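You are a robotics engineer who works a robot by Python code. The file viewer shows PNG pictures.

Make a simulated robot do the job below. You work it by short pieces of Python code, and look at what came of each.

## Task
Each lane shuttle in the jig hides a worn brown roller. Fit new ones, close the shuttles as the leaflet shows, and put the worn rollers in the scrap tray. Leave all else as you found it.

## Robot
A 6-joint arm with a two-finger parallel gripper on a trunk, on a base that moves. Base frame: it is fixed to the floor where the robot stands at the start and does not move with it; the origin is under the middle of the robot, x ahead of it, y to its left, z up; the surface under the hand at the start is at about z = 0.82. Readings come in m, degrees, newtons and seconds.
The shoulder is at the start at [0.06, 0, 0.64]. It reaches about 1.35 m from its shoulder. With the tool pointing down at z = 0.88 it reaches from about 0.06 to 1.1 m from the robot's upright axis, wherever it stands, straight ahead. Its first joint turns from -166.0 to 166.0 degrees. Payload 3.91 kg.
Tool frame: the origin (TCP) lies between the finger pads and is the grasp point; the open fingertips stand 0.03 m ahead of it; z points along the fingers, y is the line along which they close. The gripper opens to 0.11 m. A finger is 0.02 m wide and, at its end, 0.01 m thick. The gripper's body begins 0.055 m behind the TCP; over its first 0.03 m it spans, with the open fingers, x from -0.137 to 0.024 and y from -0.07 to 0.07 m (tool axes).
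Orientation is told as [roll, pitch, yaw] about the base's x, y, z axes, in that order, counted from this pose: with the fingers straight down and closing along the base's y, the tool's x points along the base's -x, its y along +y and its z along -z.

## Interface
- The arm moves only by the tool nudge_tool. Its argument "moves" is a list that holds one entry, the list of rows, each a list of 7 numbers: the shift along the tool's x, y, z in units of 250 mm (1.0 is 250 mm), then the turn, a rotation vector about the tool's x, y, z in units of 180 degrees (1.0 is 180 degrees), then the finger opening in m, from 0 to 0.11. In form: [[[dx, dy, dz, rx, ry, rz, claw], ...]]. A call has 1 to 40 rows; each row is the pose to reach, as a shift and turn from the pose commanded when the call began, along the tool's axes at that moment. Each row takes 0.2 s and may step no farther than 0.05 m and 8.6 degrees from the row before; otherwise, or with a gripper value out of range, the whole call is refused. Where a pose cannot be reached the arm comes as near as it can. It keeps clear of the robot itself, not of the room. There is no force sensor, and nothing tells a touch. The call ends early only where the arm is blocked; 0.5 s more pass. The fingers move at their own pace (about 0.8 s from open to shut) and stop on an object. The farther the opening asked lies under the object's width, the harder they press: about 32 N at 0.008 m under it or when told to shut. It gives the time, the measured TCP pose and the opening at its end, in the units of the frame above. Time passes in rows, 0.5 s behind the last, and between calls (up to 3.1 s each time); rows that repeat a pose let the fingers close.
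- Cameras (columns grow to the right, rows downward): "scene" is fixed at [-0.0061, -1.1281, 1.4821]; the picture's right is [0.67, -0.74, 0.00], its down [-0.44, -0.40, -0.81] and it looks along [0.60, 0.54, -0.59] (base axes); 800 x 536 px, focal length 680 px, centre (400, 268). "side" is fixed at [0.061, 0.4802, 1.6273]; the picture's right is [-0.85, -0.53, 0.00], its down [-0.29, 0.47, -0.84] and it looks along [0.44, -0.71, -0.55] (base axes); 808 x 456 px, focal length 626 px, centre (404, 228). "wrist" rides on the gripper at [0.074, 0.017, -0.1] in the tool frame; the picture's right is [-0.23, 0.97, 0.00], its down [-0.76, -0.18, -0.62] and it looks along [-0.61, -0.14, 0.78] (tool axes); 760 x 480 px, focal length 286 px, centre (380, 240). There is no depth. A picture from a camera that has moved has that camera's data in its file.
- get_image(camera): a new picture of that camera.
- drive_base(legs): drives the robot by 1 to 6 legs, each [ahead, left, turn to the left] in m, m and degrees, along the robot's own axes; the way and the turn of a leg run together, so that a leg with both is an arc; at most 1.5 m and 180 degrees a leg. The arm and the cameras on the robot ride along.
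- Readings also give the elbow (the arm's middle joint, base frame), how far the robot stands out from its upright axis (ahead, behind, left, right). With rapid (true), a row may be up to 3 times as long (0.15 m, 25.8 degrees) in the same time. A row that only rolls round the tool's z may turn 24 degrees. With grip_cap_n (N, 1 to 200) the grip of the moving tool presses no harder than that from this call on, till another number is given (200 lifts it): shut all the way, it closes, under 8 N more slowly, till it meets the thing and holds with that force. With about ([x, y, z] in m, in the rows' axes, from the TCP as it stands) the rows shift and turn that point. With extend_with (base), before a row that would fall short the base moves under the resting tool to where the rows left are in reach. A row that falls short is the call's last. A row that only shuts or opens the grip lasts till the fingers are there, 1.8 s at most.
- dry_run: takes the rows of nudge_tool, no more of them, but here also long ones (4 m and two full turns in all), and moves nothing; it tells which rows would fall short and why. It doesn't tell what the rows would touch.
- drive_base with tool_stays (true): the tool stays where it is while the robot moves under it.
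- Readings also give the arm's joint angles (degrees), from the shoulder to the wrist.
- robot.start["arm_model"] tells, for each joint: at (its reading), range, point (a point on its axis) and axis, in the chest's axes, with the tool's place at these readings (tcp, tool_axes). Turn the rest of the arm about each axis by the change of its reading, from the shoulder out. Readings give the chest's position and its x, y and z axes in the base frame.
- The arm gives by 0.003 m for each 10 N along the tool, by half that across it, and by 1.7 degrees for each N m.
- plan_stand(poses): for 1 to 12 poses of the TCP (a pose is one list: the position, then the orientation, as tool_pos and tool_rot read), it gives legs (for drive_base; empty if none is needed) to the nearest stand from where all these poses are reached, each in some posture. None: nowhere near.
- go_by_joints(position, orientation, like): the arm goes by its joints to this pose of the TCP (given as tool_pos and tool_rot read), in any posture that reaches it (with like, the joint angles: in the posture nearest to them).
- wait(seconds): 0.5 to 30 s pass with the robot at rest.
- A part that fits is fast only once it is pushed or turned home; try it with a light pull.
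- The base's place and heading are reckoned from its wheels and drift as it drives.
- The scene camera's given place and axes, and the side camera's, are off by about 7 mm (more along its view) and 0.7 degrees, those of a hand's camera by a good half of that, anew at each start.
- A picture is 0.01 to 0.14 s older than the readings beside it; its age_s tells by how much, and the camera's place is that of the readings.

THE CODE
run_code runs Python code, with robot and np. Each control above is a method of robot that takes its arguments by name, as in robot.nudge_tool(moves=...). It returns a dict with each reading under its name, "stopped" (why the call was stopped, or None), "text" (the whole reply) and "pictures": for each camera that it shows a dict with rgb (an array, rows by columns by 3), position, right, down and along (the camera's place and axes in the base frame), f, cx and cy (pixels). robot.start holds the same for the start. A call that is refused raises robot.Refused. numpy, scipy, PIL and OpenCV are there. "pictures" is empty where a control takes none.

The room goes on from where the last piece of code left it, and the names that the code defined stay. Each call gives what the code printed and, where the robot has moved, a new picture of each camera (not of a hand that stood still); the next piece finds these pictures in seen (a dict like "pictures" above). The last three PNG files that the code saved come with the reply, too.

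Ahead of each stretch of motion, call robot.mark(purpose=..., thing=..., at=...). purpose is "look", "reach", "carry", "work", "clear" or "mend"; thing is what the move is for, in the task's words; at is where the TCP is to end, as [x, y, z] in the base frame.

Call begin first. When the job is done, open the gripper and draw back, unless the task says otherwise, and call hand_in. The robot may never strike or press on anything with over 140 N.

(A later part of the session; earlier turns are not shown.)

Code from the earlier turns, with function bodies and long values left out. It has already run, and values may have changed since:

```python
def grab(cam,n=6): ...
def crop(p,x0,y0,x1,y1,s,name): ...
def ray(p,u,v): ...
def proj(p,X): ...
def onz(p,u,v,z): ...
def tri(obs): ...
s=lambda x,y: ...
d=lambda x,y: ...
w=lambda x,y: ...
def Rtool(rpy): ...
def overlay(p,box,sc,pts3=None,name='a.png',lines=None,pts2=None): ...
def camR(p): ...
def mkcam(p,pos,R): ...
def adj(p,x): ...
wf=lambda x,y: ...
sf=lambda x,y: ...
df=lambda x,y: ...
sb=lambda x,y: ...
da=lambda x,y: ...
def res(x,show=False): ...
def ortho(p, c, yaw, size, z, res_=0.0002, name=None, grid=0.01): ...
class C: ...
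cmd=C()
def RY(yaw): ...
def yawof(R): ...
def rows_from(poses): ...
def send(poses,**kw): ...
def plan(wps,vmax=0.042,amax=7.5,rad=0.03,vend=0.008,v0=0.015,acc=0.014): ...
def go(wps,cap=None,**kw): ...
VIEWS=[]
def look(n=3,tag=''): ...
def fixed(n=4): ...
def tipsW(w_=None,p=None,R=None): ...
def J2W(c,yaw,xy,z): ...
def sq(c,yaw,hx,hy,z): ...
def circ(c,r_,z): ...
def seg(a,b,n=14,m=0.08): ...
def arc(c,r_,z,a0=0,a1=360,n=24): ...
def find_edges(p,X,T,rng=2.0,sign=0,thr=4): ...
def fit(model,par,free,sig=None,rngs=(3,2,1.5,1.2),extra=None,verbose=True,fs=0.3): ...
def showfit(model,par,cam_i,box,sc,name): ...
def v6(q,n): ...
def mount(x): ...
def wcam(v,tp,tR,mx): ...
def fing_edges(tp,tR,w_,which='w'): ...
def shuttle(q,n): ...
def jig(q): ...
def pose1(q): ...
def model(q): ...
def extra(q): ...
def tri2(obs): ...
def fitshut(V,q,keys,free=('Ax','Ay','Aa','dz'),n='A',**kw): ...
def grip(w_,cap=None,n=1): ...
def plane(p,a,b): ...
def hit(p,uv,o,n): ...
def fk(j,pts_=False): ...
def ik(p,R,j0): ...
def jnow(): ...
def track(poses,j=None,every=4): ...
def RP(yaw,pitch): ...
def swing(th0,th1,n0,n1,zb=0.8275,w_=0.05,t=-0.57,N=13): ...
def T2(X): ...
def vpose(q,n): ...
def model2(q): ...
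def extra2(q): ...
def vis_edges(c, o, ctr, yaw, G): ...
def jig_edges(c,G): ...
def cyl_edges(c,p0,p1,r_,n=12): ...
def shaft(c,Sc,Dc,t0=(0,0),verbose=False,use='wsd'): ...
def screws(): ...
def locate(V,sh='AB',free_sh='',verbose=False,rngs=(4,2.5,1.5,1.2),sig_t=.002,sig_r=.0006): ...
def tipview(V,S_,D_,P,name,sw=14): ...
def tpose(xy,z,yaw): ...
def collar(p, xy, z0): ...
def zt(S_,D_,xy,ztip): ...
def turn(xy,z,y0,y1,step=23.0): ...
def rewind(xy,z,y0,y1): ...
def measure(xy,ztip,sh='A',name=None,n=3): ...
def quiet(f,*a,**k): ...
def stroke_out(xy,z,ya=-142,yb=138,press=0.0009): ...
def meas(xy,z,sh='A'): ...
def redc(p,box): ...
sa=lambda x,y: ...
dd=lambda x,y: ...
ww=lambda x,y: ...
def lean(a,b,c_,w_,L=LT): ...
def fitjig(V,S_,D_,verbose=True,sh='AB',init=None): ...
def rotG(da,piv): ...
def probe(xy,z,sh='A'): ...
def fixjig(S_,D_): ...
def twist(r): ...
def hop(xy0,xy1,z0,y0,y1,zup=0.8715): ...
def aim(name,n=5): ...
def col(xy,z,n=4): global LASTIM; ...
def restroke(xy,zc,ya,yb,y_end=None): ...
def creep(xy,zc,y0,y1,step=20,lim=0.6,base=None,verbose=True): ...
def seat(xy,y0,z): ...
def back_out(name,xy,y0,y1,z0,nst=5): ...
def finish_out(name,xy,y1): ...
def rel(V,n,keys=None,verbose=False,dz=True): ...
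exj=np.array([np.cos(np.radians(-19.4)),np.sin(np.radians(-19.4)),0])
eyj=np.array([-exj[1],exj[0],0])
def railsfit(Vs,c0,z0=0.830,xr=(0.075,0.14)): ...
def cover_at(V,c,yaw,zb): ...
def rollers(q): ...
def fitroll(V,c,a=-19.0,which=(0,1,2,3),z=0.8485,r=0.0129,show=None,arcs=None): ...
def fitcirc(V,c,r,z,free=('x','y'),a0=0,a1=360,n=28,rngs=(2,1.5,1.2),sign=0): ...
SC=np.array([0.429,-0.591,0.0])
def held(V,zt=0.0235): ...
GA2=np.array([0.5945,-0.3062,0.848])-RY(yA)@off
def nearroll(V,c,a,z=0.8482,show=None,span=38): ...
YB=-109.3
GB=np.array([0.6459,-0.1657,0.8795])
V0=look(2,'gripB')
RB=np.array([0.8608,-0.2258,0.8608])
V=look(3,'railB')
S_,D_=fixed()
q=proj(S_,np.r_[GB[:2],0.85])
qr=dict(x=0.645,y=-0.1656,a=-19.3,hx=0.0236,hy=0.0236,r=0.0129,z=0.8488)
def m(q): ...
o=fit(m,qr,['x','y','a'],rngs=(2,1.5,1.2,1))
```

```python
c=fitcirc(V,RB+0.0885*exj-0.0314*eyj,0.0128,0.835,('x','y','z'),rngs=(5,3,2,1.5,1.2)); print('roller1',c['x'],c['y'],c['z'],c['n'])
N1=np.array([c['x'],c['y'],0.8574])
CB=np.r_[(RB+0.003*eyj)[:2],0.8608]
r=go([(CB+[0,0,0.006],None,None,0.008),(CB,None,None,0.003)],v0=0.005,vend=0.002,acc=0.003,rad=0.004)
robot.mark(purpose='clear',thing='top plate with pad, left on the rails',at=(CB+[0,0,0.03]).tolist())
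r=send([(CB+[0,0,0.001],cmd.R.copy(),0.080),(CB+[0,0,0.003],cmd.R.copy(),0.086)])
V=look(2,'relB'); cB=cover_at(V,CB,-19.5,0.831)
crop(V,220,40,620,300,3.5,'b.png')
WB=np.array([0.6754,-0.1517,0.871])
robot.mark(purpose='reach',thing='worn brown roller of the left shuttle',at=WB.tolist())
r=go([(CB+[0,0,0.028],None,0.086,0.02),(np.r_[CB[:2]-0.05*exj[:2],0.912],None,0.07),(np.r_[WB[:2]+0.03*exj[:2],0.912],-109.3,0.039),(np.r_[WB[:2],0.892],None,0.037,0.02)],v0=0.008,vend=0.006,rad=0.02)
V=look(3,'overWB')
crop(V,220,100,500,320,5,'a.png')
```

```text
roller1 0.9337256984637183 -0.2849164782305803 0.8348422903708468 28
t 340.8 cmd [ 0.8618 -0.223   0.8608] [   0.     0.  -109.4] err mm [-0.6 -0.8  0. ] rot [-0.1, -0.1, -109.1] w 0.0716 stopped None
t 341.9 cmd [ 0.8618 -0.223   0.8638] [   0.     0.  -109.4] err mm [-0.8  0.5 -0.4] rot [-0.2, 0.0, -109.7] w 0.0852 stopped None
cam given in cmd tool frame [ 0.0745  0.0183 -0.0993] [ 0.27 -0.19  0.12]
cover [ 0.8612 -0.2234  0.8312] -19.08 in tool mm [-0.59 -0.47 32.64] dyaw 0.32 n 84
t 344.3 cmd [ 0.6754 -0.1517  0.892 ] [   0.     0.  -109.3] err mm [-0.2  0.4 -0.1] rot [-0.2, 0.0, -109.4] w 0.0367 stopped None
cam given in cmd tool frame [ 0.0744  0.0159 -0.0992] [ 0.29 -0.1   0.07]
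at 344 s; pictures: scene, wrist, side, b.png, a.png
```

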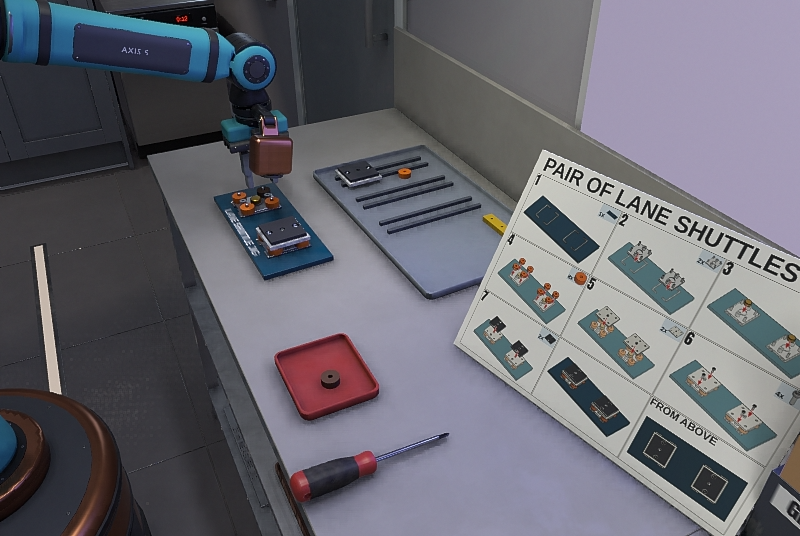

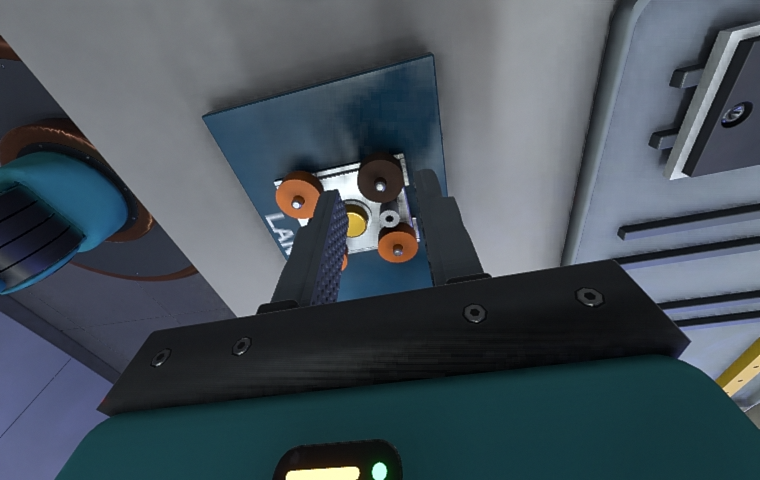

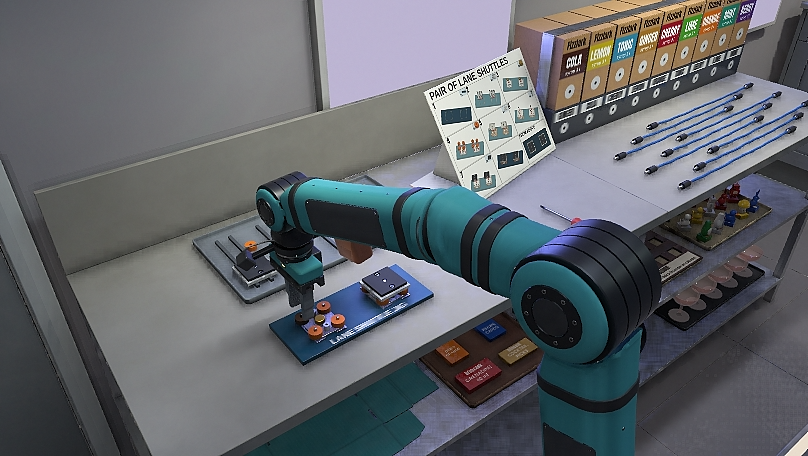

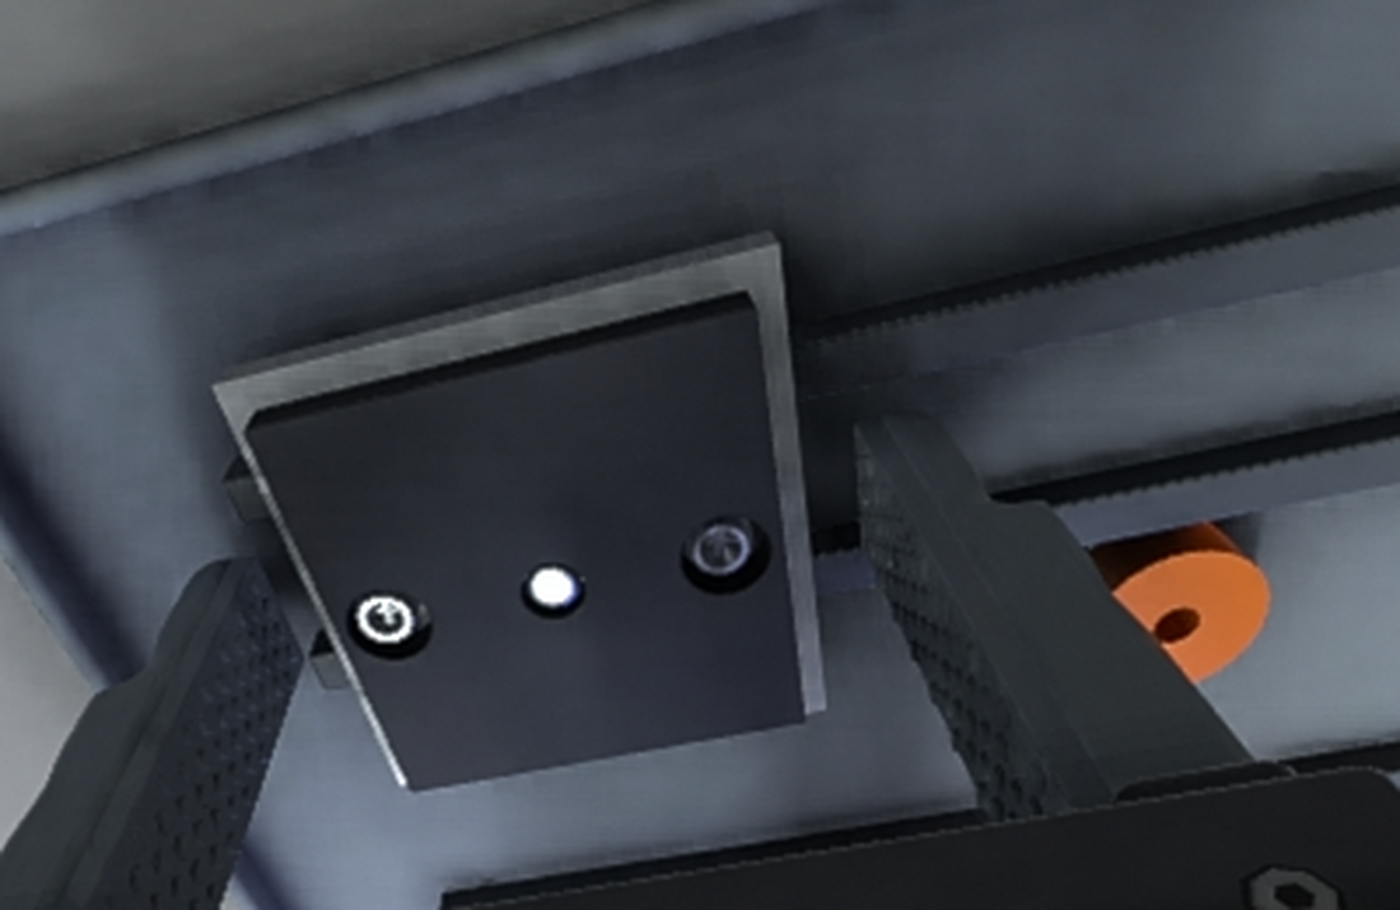

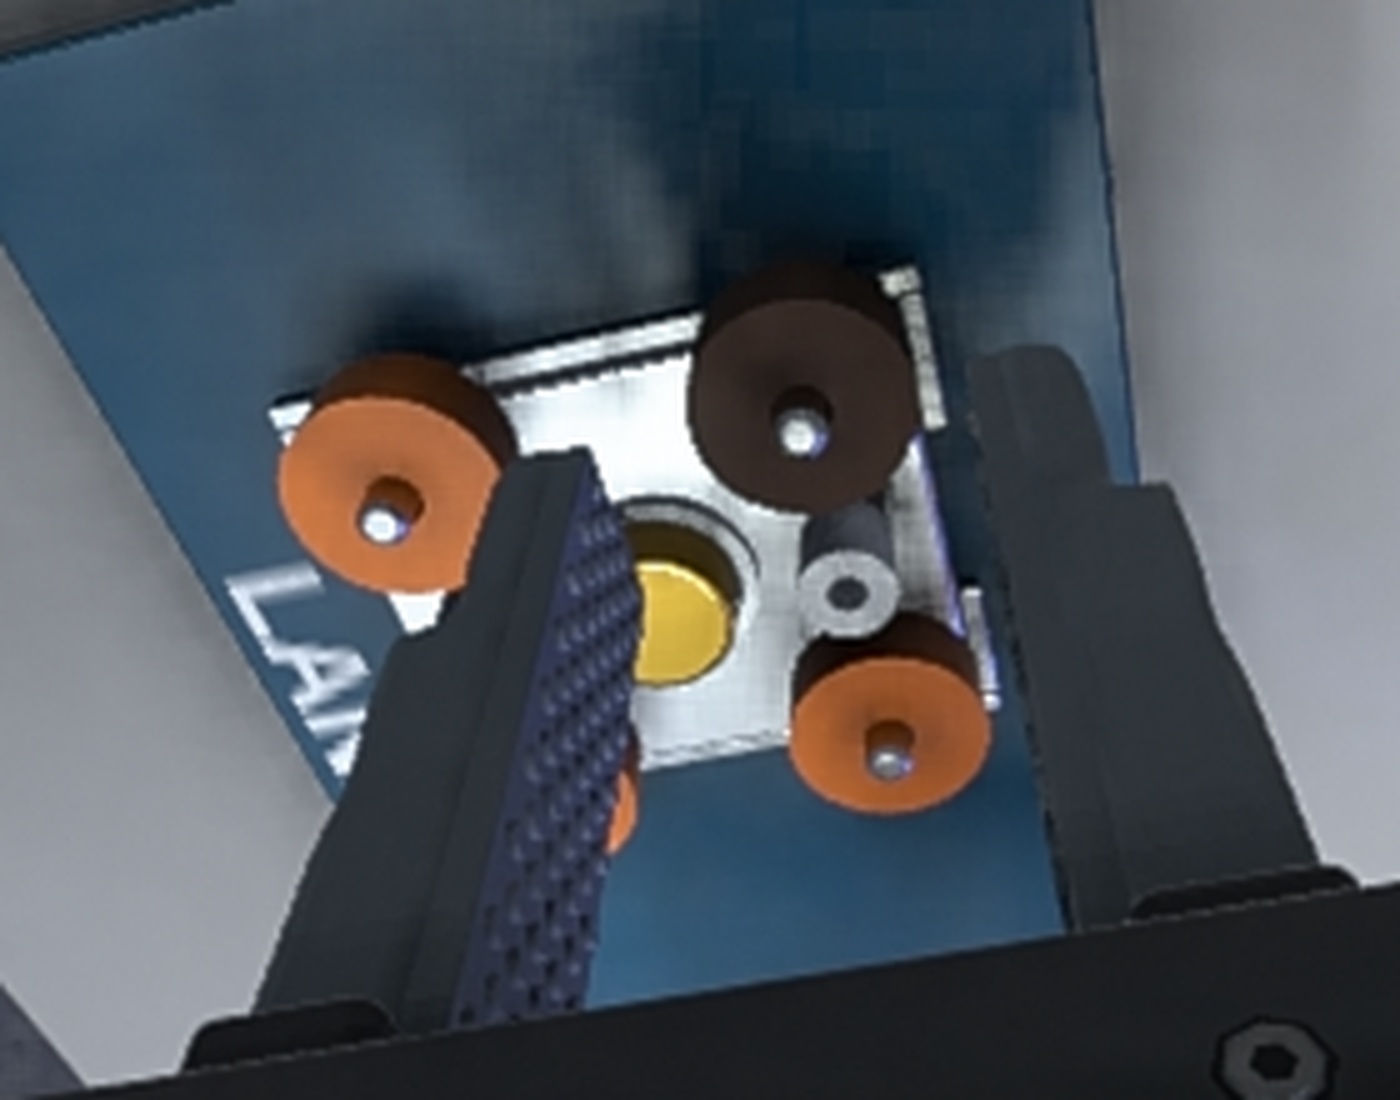

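```python
ARCB={3:(30,230)}
o=fitroll(V,(0.6455,-0.1662),a=-19.3,which=(1,2,3),arcs=ARCB,show=((240,120,470,290),5,'b.png'))
PB=rollers(o)[2]; print(PB); OB=o; VoverWB=V
assert np.linalg.norm(PB[:2]-WB[:2])<0.003
WB=np.r_[PB[:2]+[-0.0003,0.0003],0.8712]
r=go([(WB,None,0.036)],vmax=0.01,v0=0.007,vend=0.003,acc=0.004)
r=grip(0.0,cap=15)
S2=np.r_[(SC+0.022*eyj)[:2],0.8590]
robot.mark(purpose='carry',thing='worn brown roller of the left shuttle, to the scrap tray',at=S2.tolist())
r=go([(WB+[0,0,0.024],None,None)],vmax=0.007,v0=0.002,vend=0.006,acc=0.002)
V=look(3,'liftWB'); X=held(V)
crop(V,220,100,500,320,5,'a.png')
S_,D_=fixed()
q=proj(D_,np.r_[GB[:2],0.85]); crop(D_,int(q[0]-45),int(q[1]-35),int(q[0]+45),int(q[1]+30),11,'c.png')
```

```text
n 80 med px 0.1453207650719117
{'x': (0.64672, 9e-05), 'y': (-0.16549, 0.0001), 'a': (-19.08583, 0.06683), 'r': (0.0128, 4e-05), 'z': (0.84866, 0.00018)}
[ 0.6767 -0.1509  0.8487]
t 345.3 cmd [ 0.6764 -0.1506  0.8712] [   0.     0.  -109.3] err mm [0.3 0.6 2. ] rot [-0.2, 0.0, -109.4] w 0.0367 stopped None
t 346.8 cmd [ 0.6764 -0.1506  0.8712] [   0.     0.  -109.3] err mm [0.3 0.7 1.6] rot [-0.2, -0.1, -109.4] w 0.0251 stopped None
t 348.2 cmd [ 0.6764 -0.1506  0.8952] [   0.     0.  -109.3] err mm [-0.   1.4  1.3] rot [0.1, -0.2, -109.5] w 0.0251 stopped None
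cam given in cmd tool frame [ 0.0756  0.0155 -0.1012] [ 0.11 -0.19  0.1 ]
held roller in tool mm [-1.62 -0.26 24.91] hole off [-0.02 -0.16  3.23] 22
at 348 s; pictures: scene, wrist, side, b.png, a.png, c.png
```

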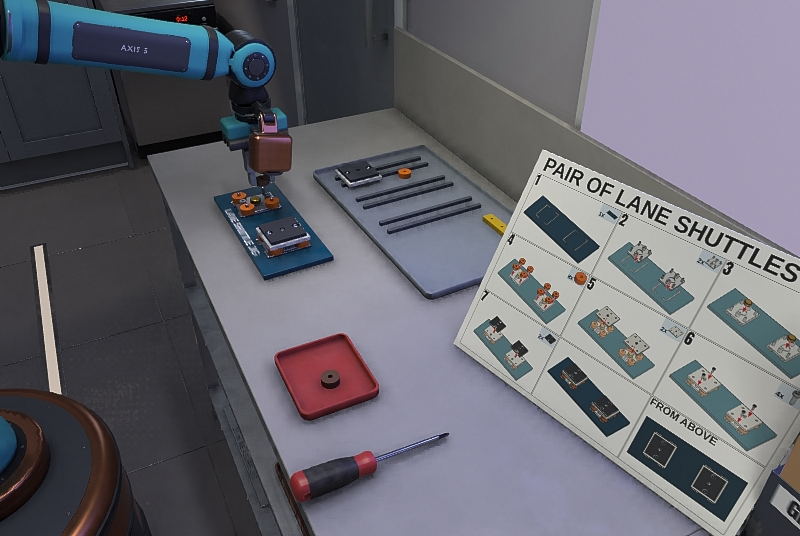

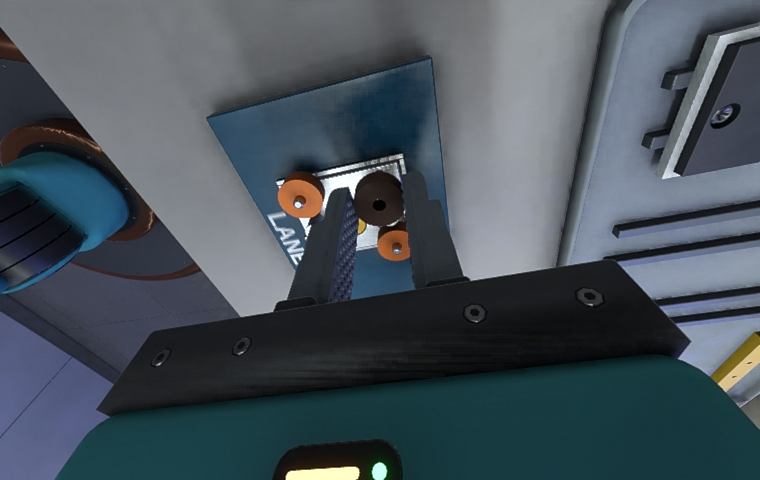

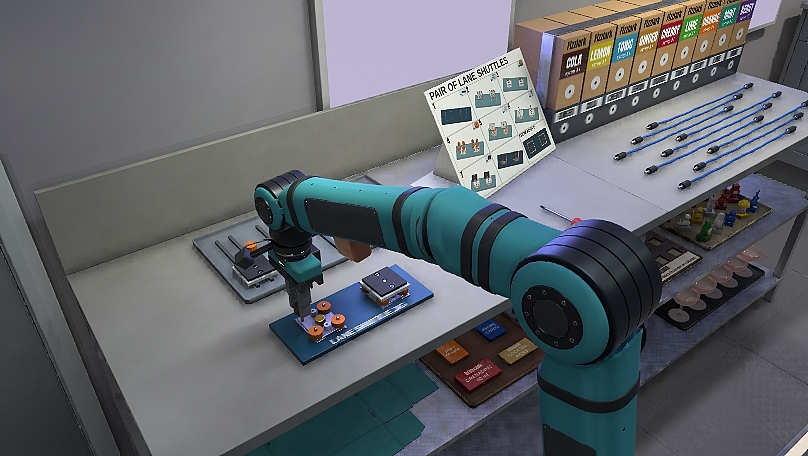

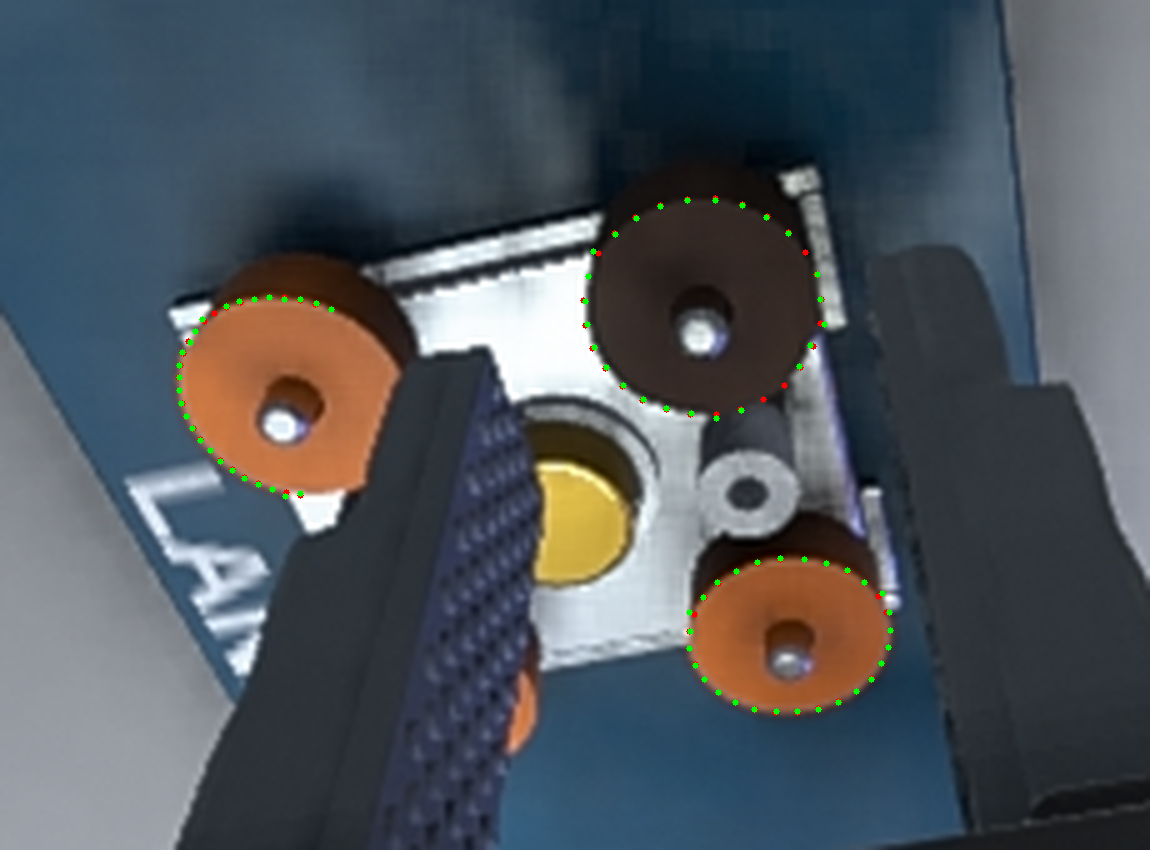

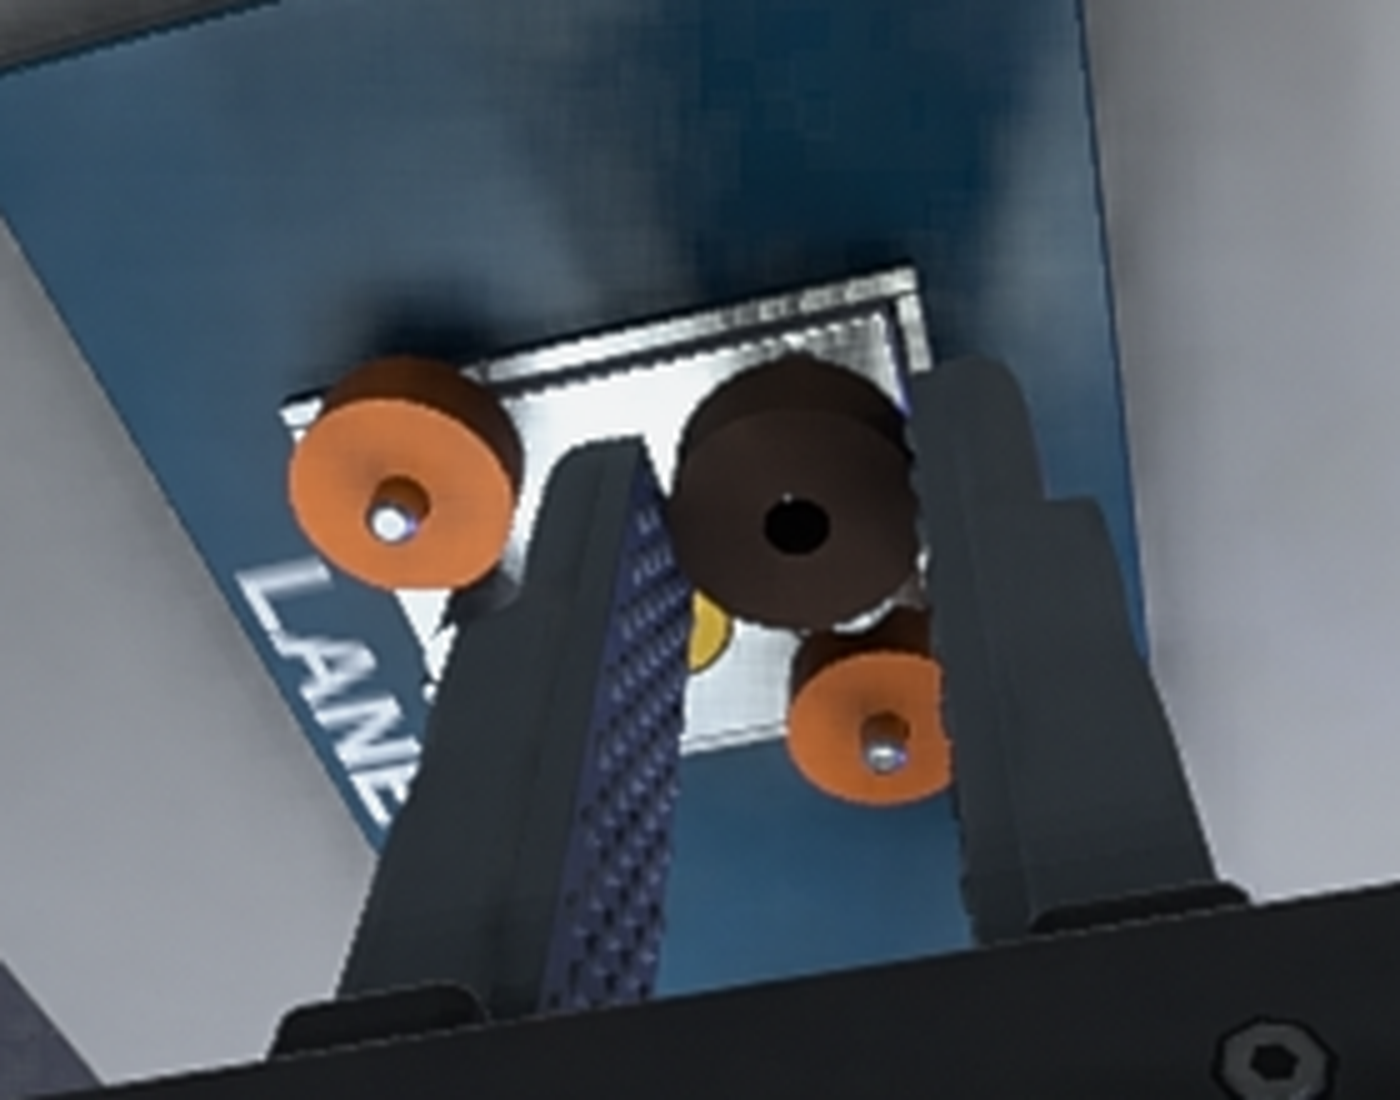

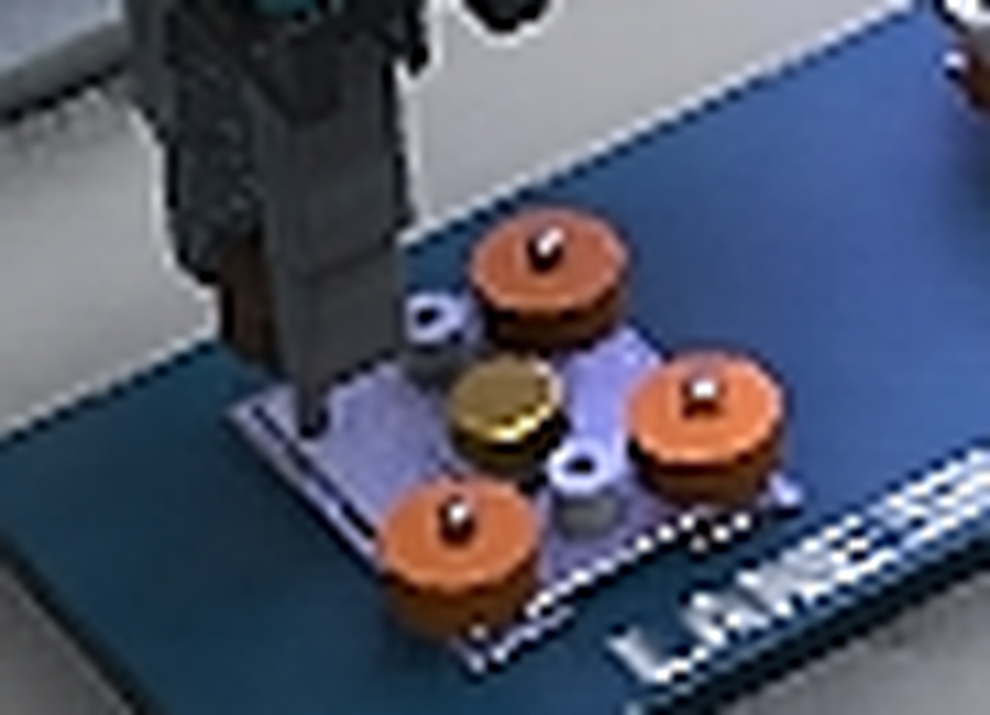

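```python
Vr=[v for v in VIEWS if v.get('tag')=='railB'][-1]
for px in((755,222),(705,285)):
    P=onz(Vr,*px,0.82); print('upstand foot',P,'beyond roller',(P-N1)@exj)
S2=np.r_[(SC+0.022*eyj)[:2],0.8598]
r=go([(np.r_[WB[:2]-0.01*eyj[:2],0.922],None,None,0.025),(np.r_[S2[:2]+[0.03,0.05],0.915],-110,None),(np.r_[S2[:2],0.89],None,None),(S2,None,None,0.014)],vmax=0.046,v0=0.012,vend=0.003,rad=0.025,acc=0.012)
V=look(2,'scrap2')
crop(V,200,40,560,310,4,'b.png')
robot.mark(purpose='clear',thing='worn roller, left in the scrap tray',at=(S2+[0,0,0.03]).tolist())
r=send([(S2,cmd.R.copy(),0.033),(S2+[0,0,0.002],cmd.R.copy(),0.040)])
```

```text
upstand foot [ 1.0494 -0.3889  0.82  ] beyond roller 0.1435924902273248
upstand foot [ 1.0246 -0.4446  0.82  ] beyond roller 0.1387838029725861
t 351.9 cmd [ 0.4363 -0.5702  0.8598] [   0.    0. -110.] err mm [-0.4  0.8  0.5] rot [-0.3, 0.0, -109.9] w 0.0251 stopped None
cam given in cmd tool frame [ 0.0748  0.016  -0.1009] [ 0.42 -0.05 -0.18]
t 353.0 cmd [ 0.4363 -0.5702  0.8618] [   0.    0. -110.] err mm [0.8 0.2 0.3] rot [0.0, -0.3, -109.9] w 0.0403 stopped None
at 353 s; pictures: scene, wrist, side, b.png
```

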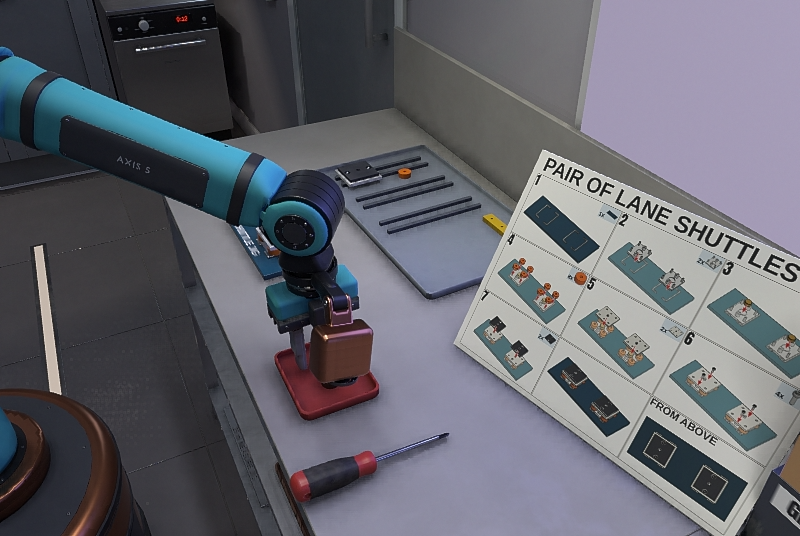

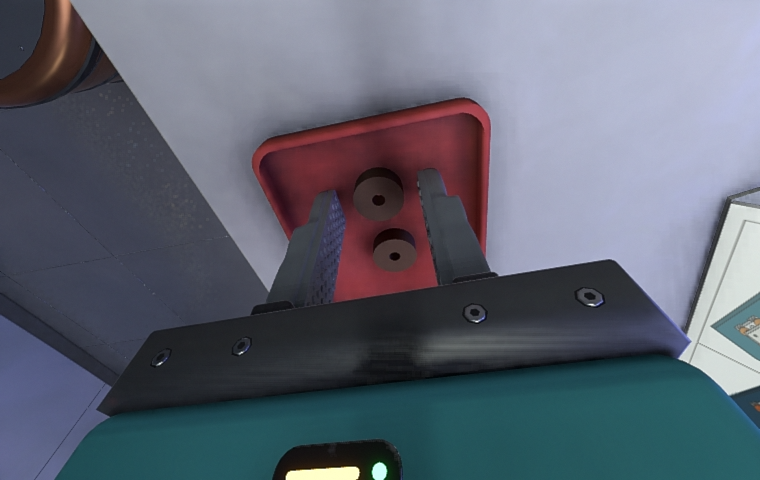

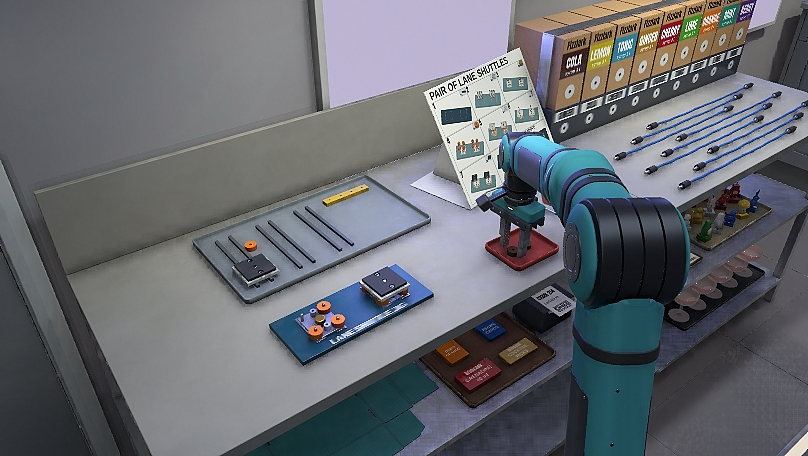

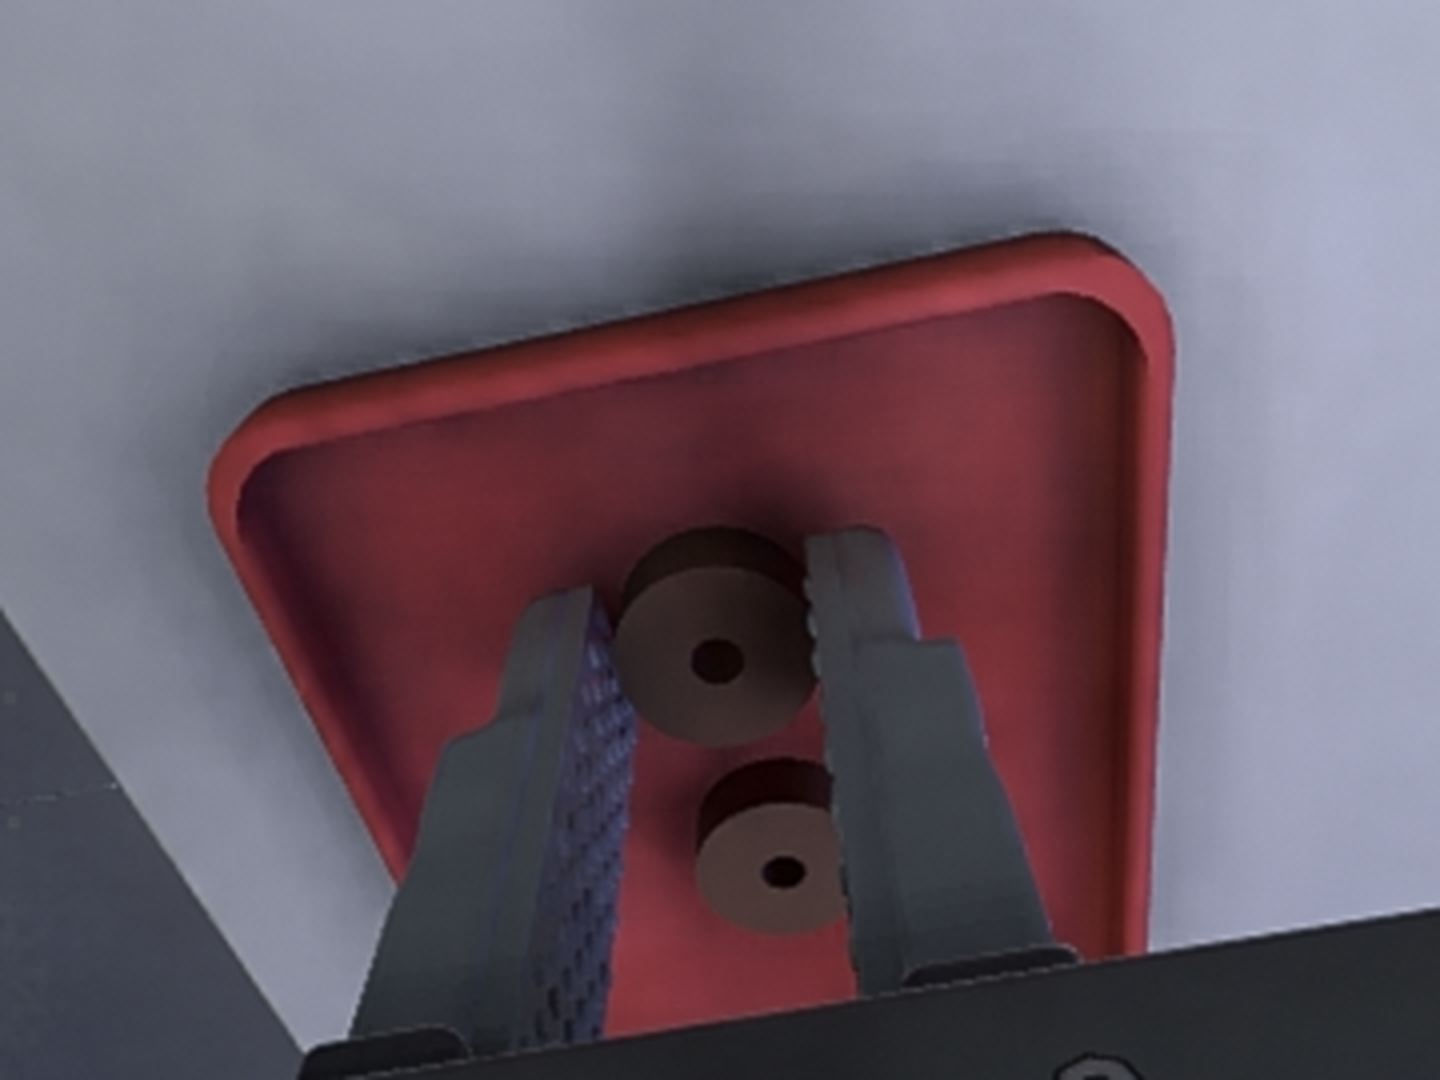

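```python
robot.mark(purpose='reach',thing='new orange roller for the left shuttle',at=N1.tolist())
r=go([(np.r_[S2[:2],0.895],None,0.042,0.022),(np.array([0.66,-0.44,0.908]),None,None),(np.r_[N1[:2]-[0.02,0.011],0.903],-109.3,None),(np.r_[N1[:2]+[0.0005,0],0.880],None,0.040,0.02)],vmax=0.046,v0=0.008,vend=0.006,rad=0.05)
V=look(3,'overN1')
c=fitcirc(V,N1,0.0128,0.835,('x','y','z'),rngs=(6,4,2,1.5,1.2)); print(c['x'],c['y'],c['z'],c['n'])
showfit(c['_m'],c,V,(260,100,480,260),6,'a.png')
```

```text
t 357.1 cmd [ 0.9342 -0.2849  0.88  ] [   0.     0.  -109.3] err mm [-0.6  1.9 -0.2] rot [-0.2, 0.3, -109.5] w 0.0398 stopped None
cam given in cmd tool frame [ 0.0736  0.0163 -0.1003] [0.14 0.18 0.07]
0.9351879221425543 -0.2857240111367639 0.8344666638754632 28
at 357 s; pictures: scene, wrist, side, a.png
```

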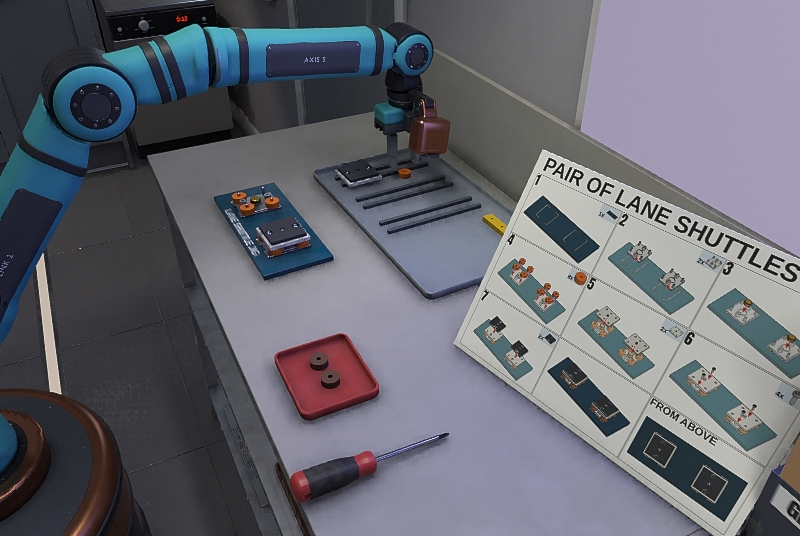

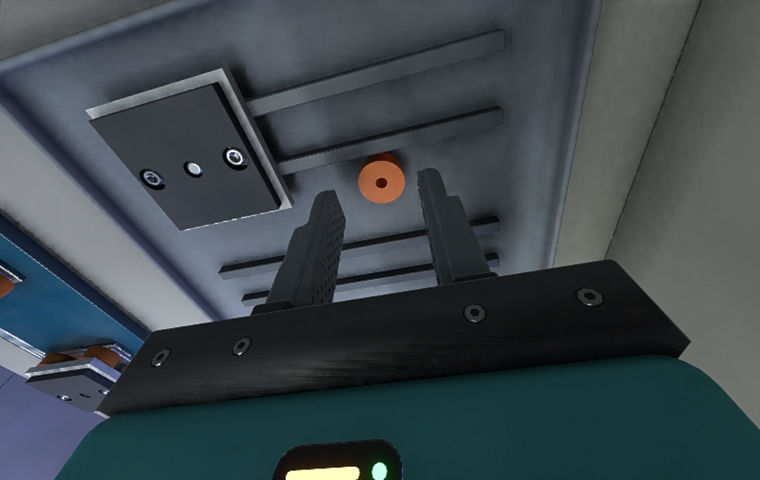

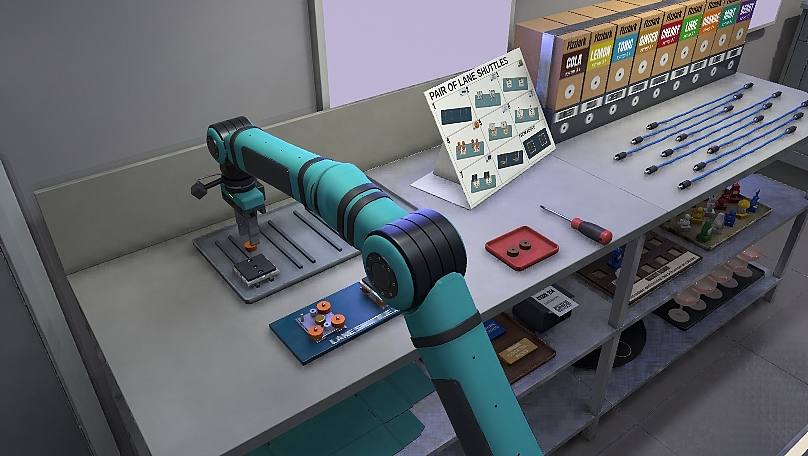

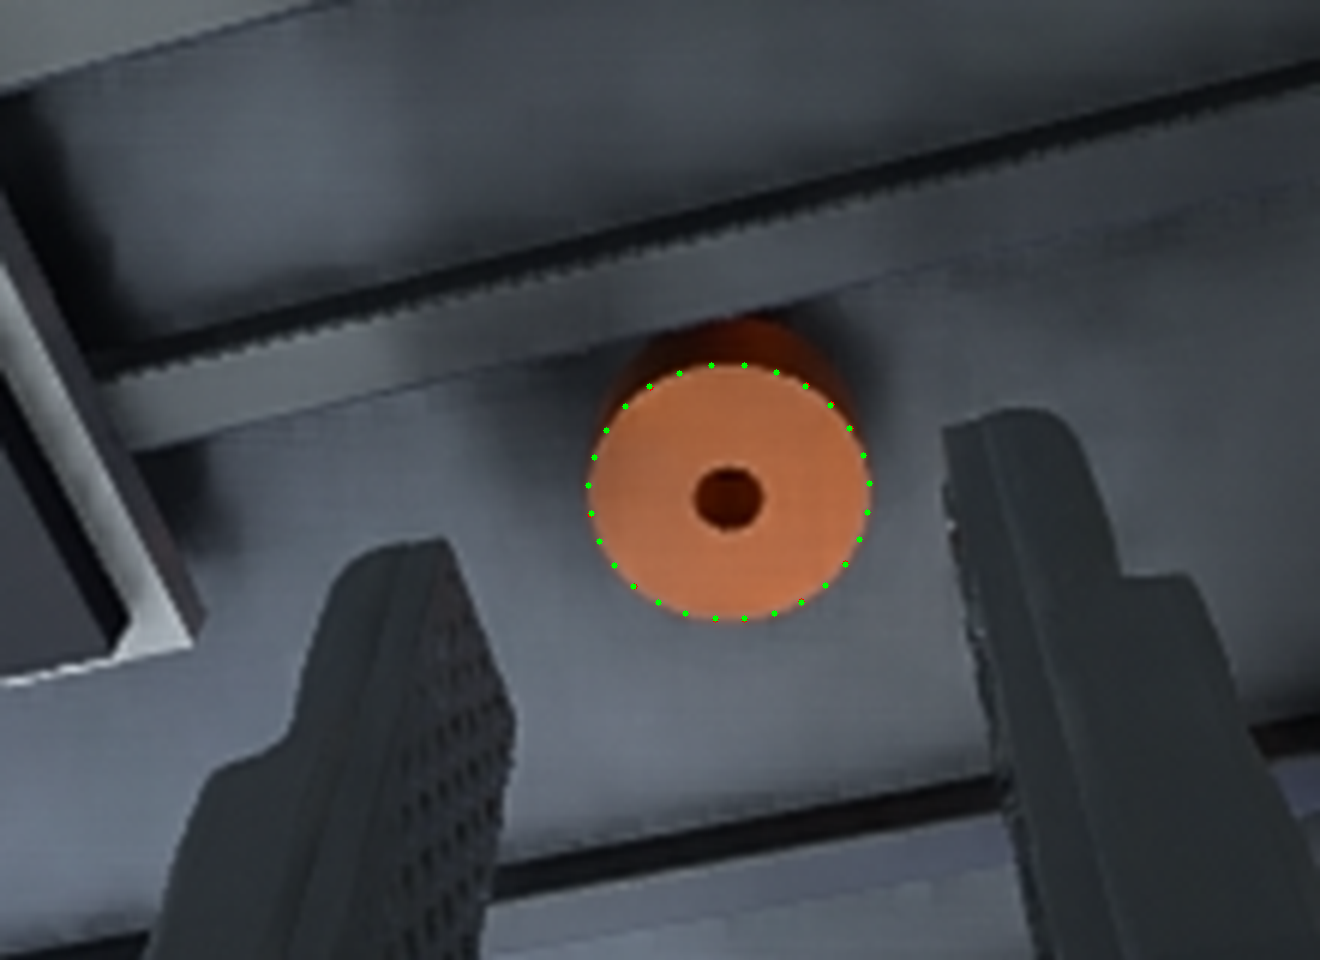

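```python
N1=np.array([0.9349,-0.2860,0.8574])
r=go([(N1+[0,0,0.008],None,0.038),(N1,None,0.036)],vmax=0.012,v0=0.008,vend=0.003,acc=0.005,rad=0.005)
r=grip(0.0,cap=22)
V=look(2,'gripN1'); X=held(V)
PBc=np.array([0.6766,-0.1509,0.8712])-cmd.R@(V['tR'].T@(X-V['tp'])*[1,1,0])
print(PBc)
robot.mark(purpose='carry',thing='new roller, onto the empty pin of the left shuttle',at=PBc.tolist())
r=go([(np.r_[N1[:2],0.905],None,None,0.02),(np.r_[PBc[:2]+[0.015,-0.008],0.912],None,None),(np.r_[PBc[:2],0.8945],None,None,0.012)],v0=0.005,vend=0.003,rad=0.022,acc=0.012)
V=look(3,'overPB'); X=held(V)
ARCB={1:(40,260)}
o=fitroll(V,(0.6465,-0.1656),a=-19.1,which=(1,3),arcs=ARCB,show=((240,120,470,290),5,'a.png'))
print('pin',rollers(o)[2],'roller',X,'need',(rollers(o)[2]-X)*1000)
Vr=[v for v in VIEWS if v.get('tag')=='liftWB'][-1]
Xr=held(Vr); orr=fitroll(Vr,(0.6460,-0.1662),which=(1,3),a=-19.1,arcs=ARCB,show=((240,120,470,290),5,'b.png')); print('reference need',(rollers(orr)[2]-Xr)*1000)
```

```text
t 358.1 cmd [ 0.9349 -0.286   0.8574] [   0.     0.  -109.3] err mm [-0.9  1.4 -0.1] rot [0.0, 0.2, -109.5] w 0.0355 stopped None
t 358.9 cmd [ 0.9349 -0.286   0.8574] [   0.     0.  -109.3] err mm [-0.4  1.5  0.4] rot [-0.1, 0.2, -109.5] w 0.0246 stopped None
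cam given in cmd tool frame [ 0.0737  0.0171 -0.1003] [0.19 0.08 0.05]
held roller in tool mm [ 0.45  0.02 23.46] hole off [-0.03  0.02  3.2 ] 26
[ 0.6764 -0.1513  0.8712]
t 362.0 cmd [ 0.6764 -0.1513  0.8945] [   0.     0.  -109.3] err mm [-0.6  0.4 -0.8] rot [-0.1, 0.2, -109.5] w 0.0246 stopped None
cam given in cmd tool frame [ 0.075   0.0164 -0.1001] [0.17 0.15 0.13]
held roller in tool mm [ 0.22 -0.1  24.08] hole off [-0.09 -0.2   3.17] 25
n 54 med px 0.10079219826959053
{'x': (0.64586, 0.00012), 'y': (-0.16631, 0.00011), 'a': (-19.00819, 0.07961), 'r': (0.01289, 4e-05), 'z': (0.84831, 0.00021)}
pin [ 0.6759 -0.1517  0.8483] roller [ 0.6764 -0.1511  0.8704] need [ -0.5501  -0.5948 -22.1125]
held roller in tool mm [-1.62 -0.26 24.91] hole off [-0.02 -0.16  3.23] 22
n 54 med px 0.09365534867310259
{'x': (0.64609, 0.00013), 'y': (-0.16608, 0.00011), 'a': (-18.91276, 0.07958), 'r': (0.01288, 3e-05), 'z': (0.84758, 0.00021)}
reference need [  0.4064   0.6463 -22.7119]
at 362 s; pictures: scene, wrist, side, a.png, b.png
```

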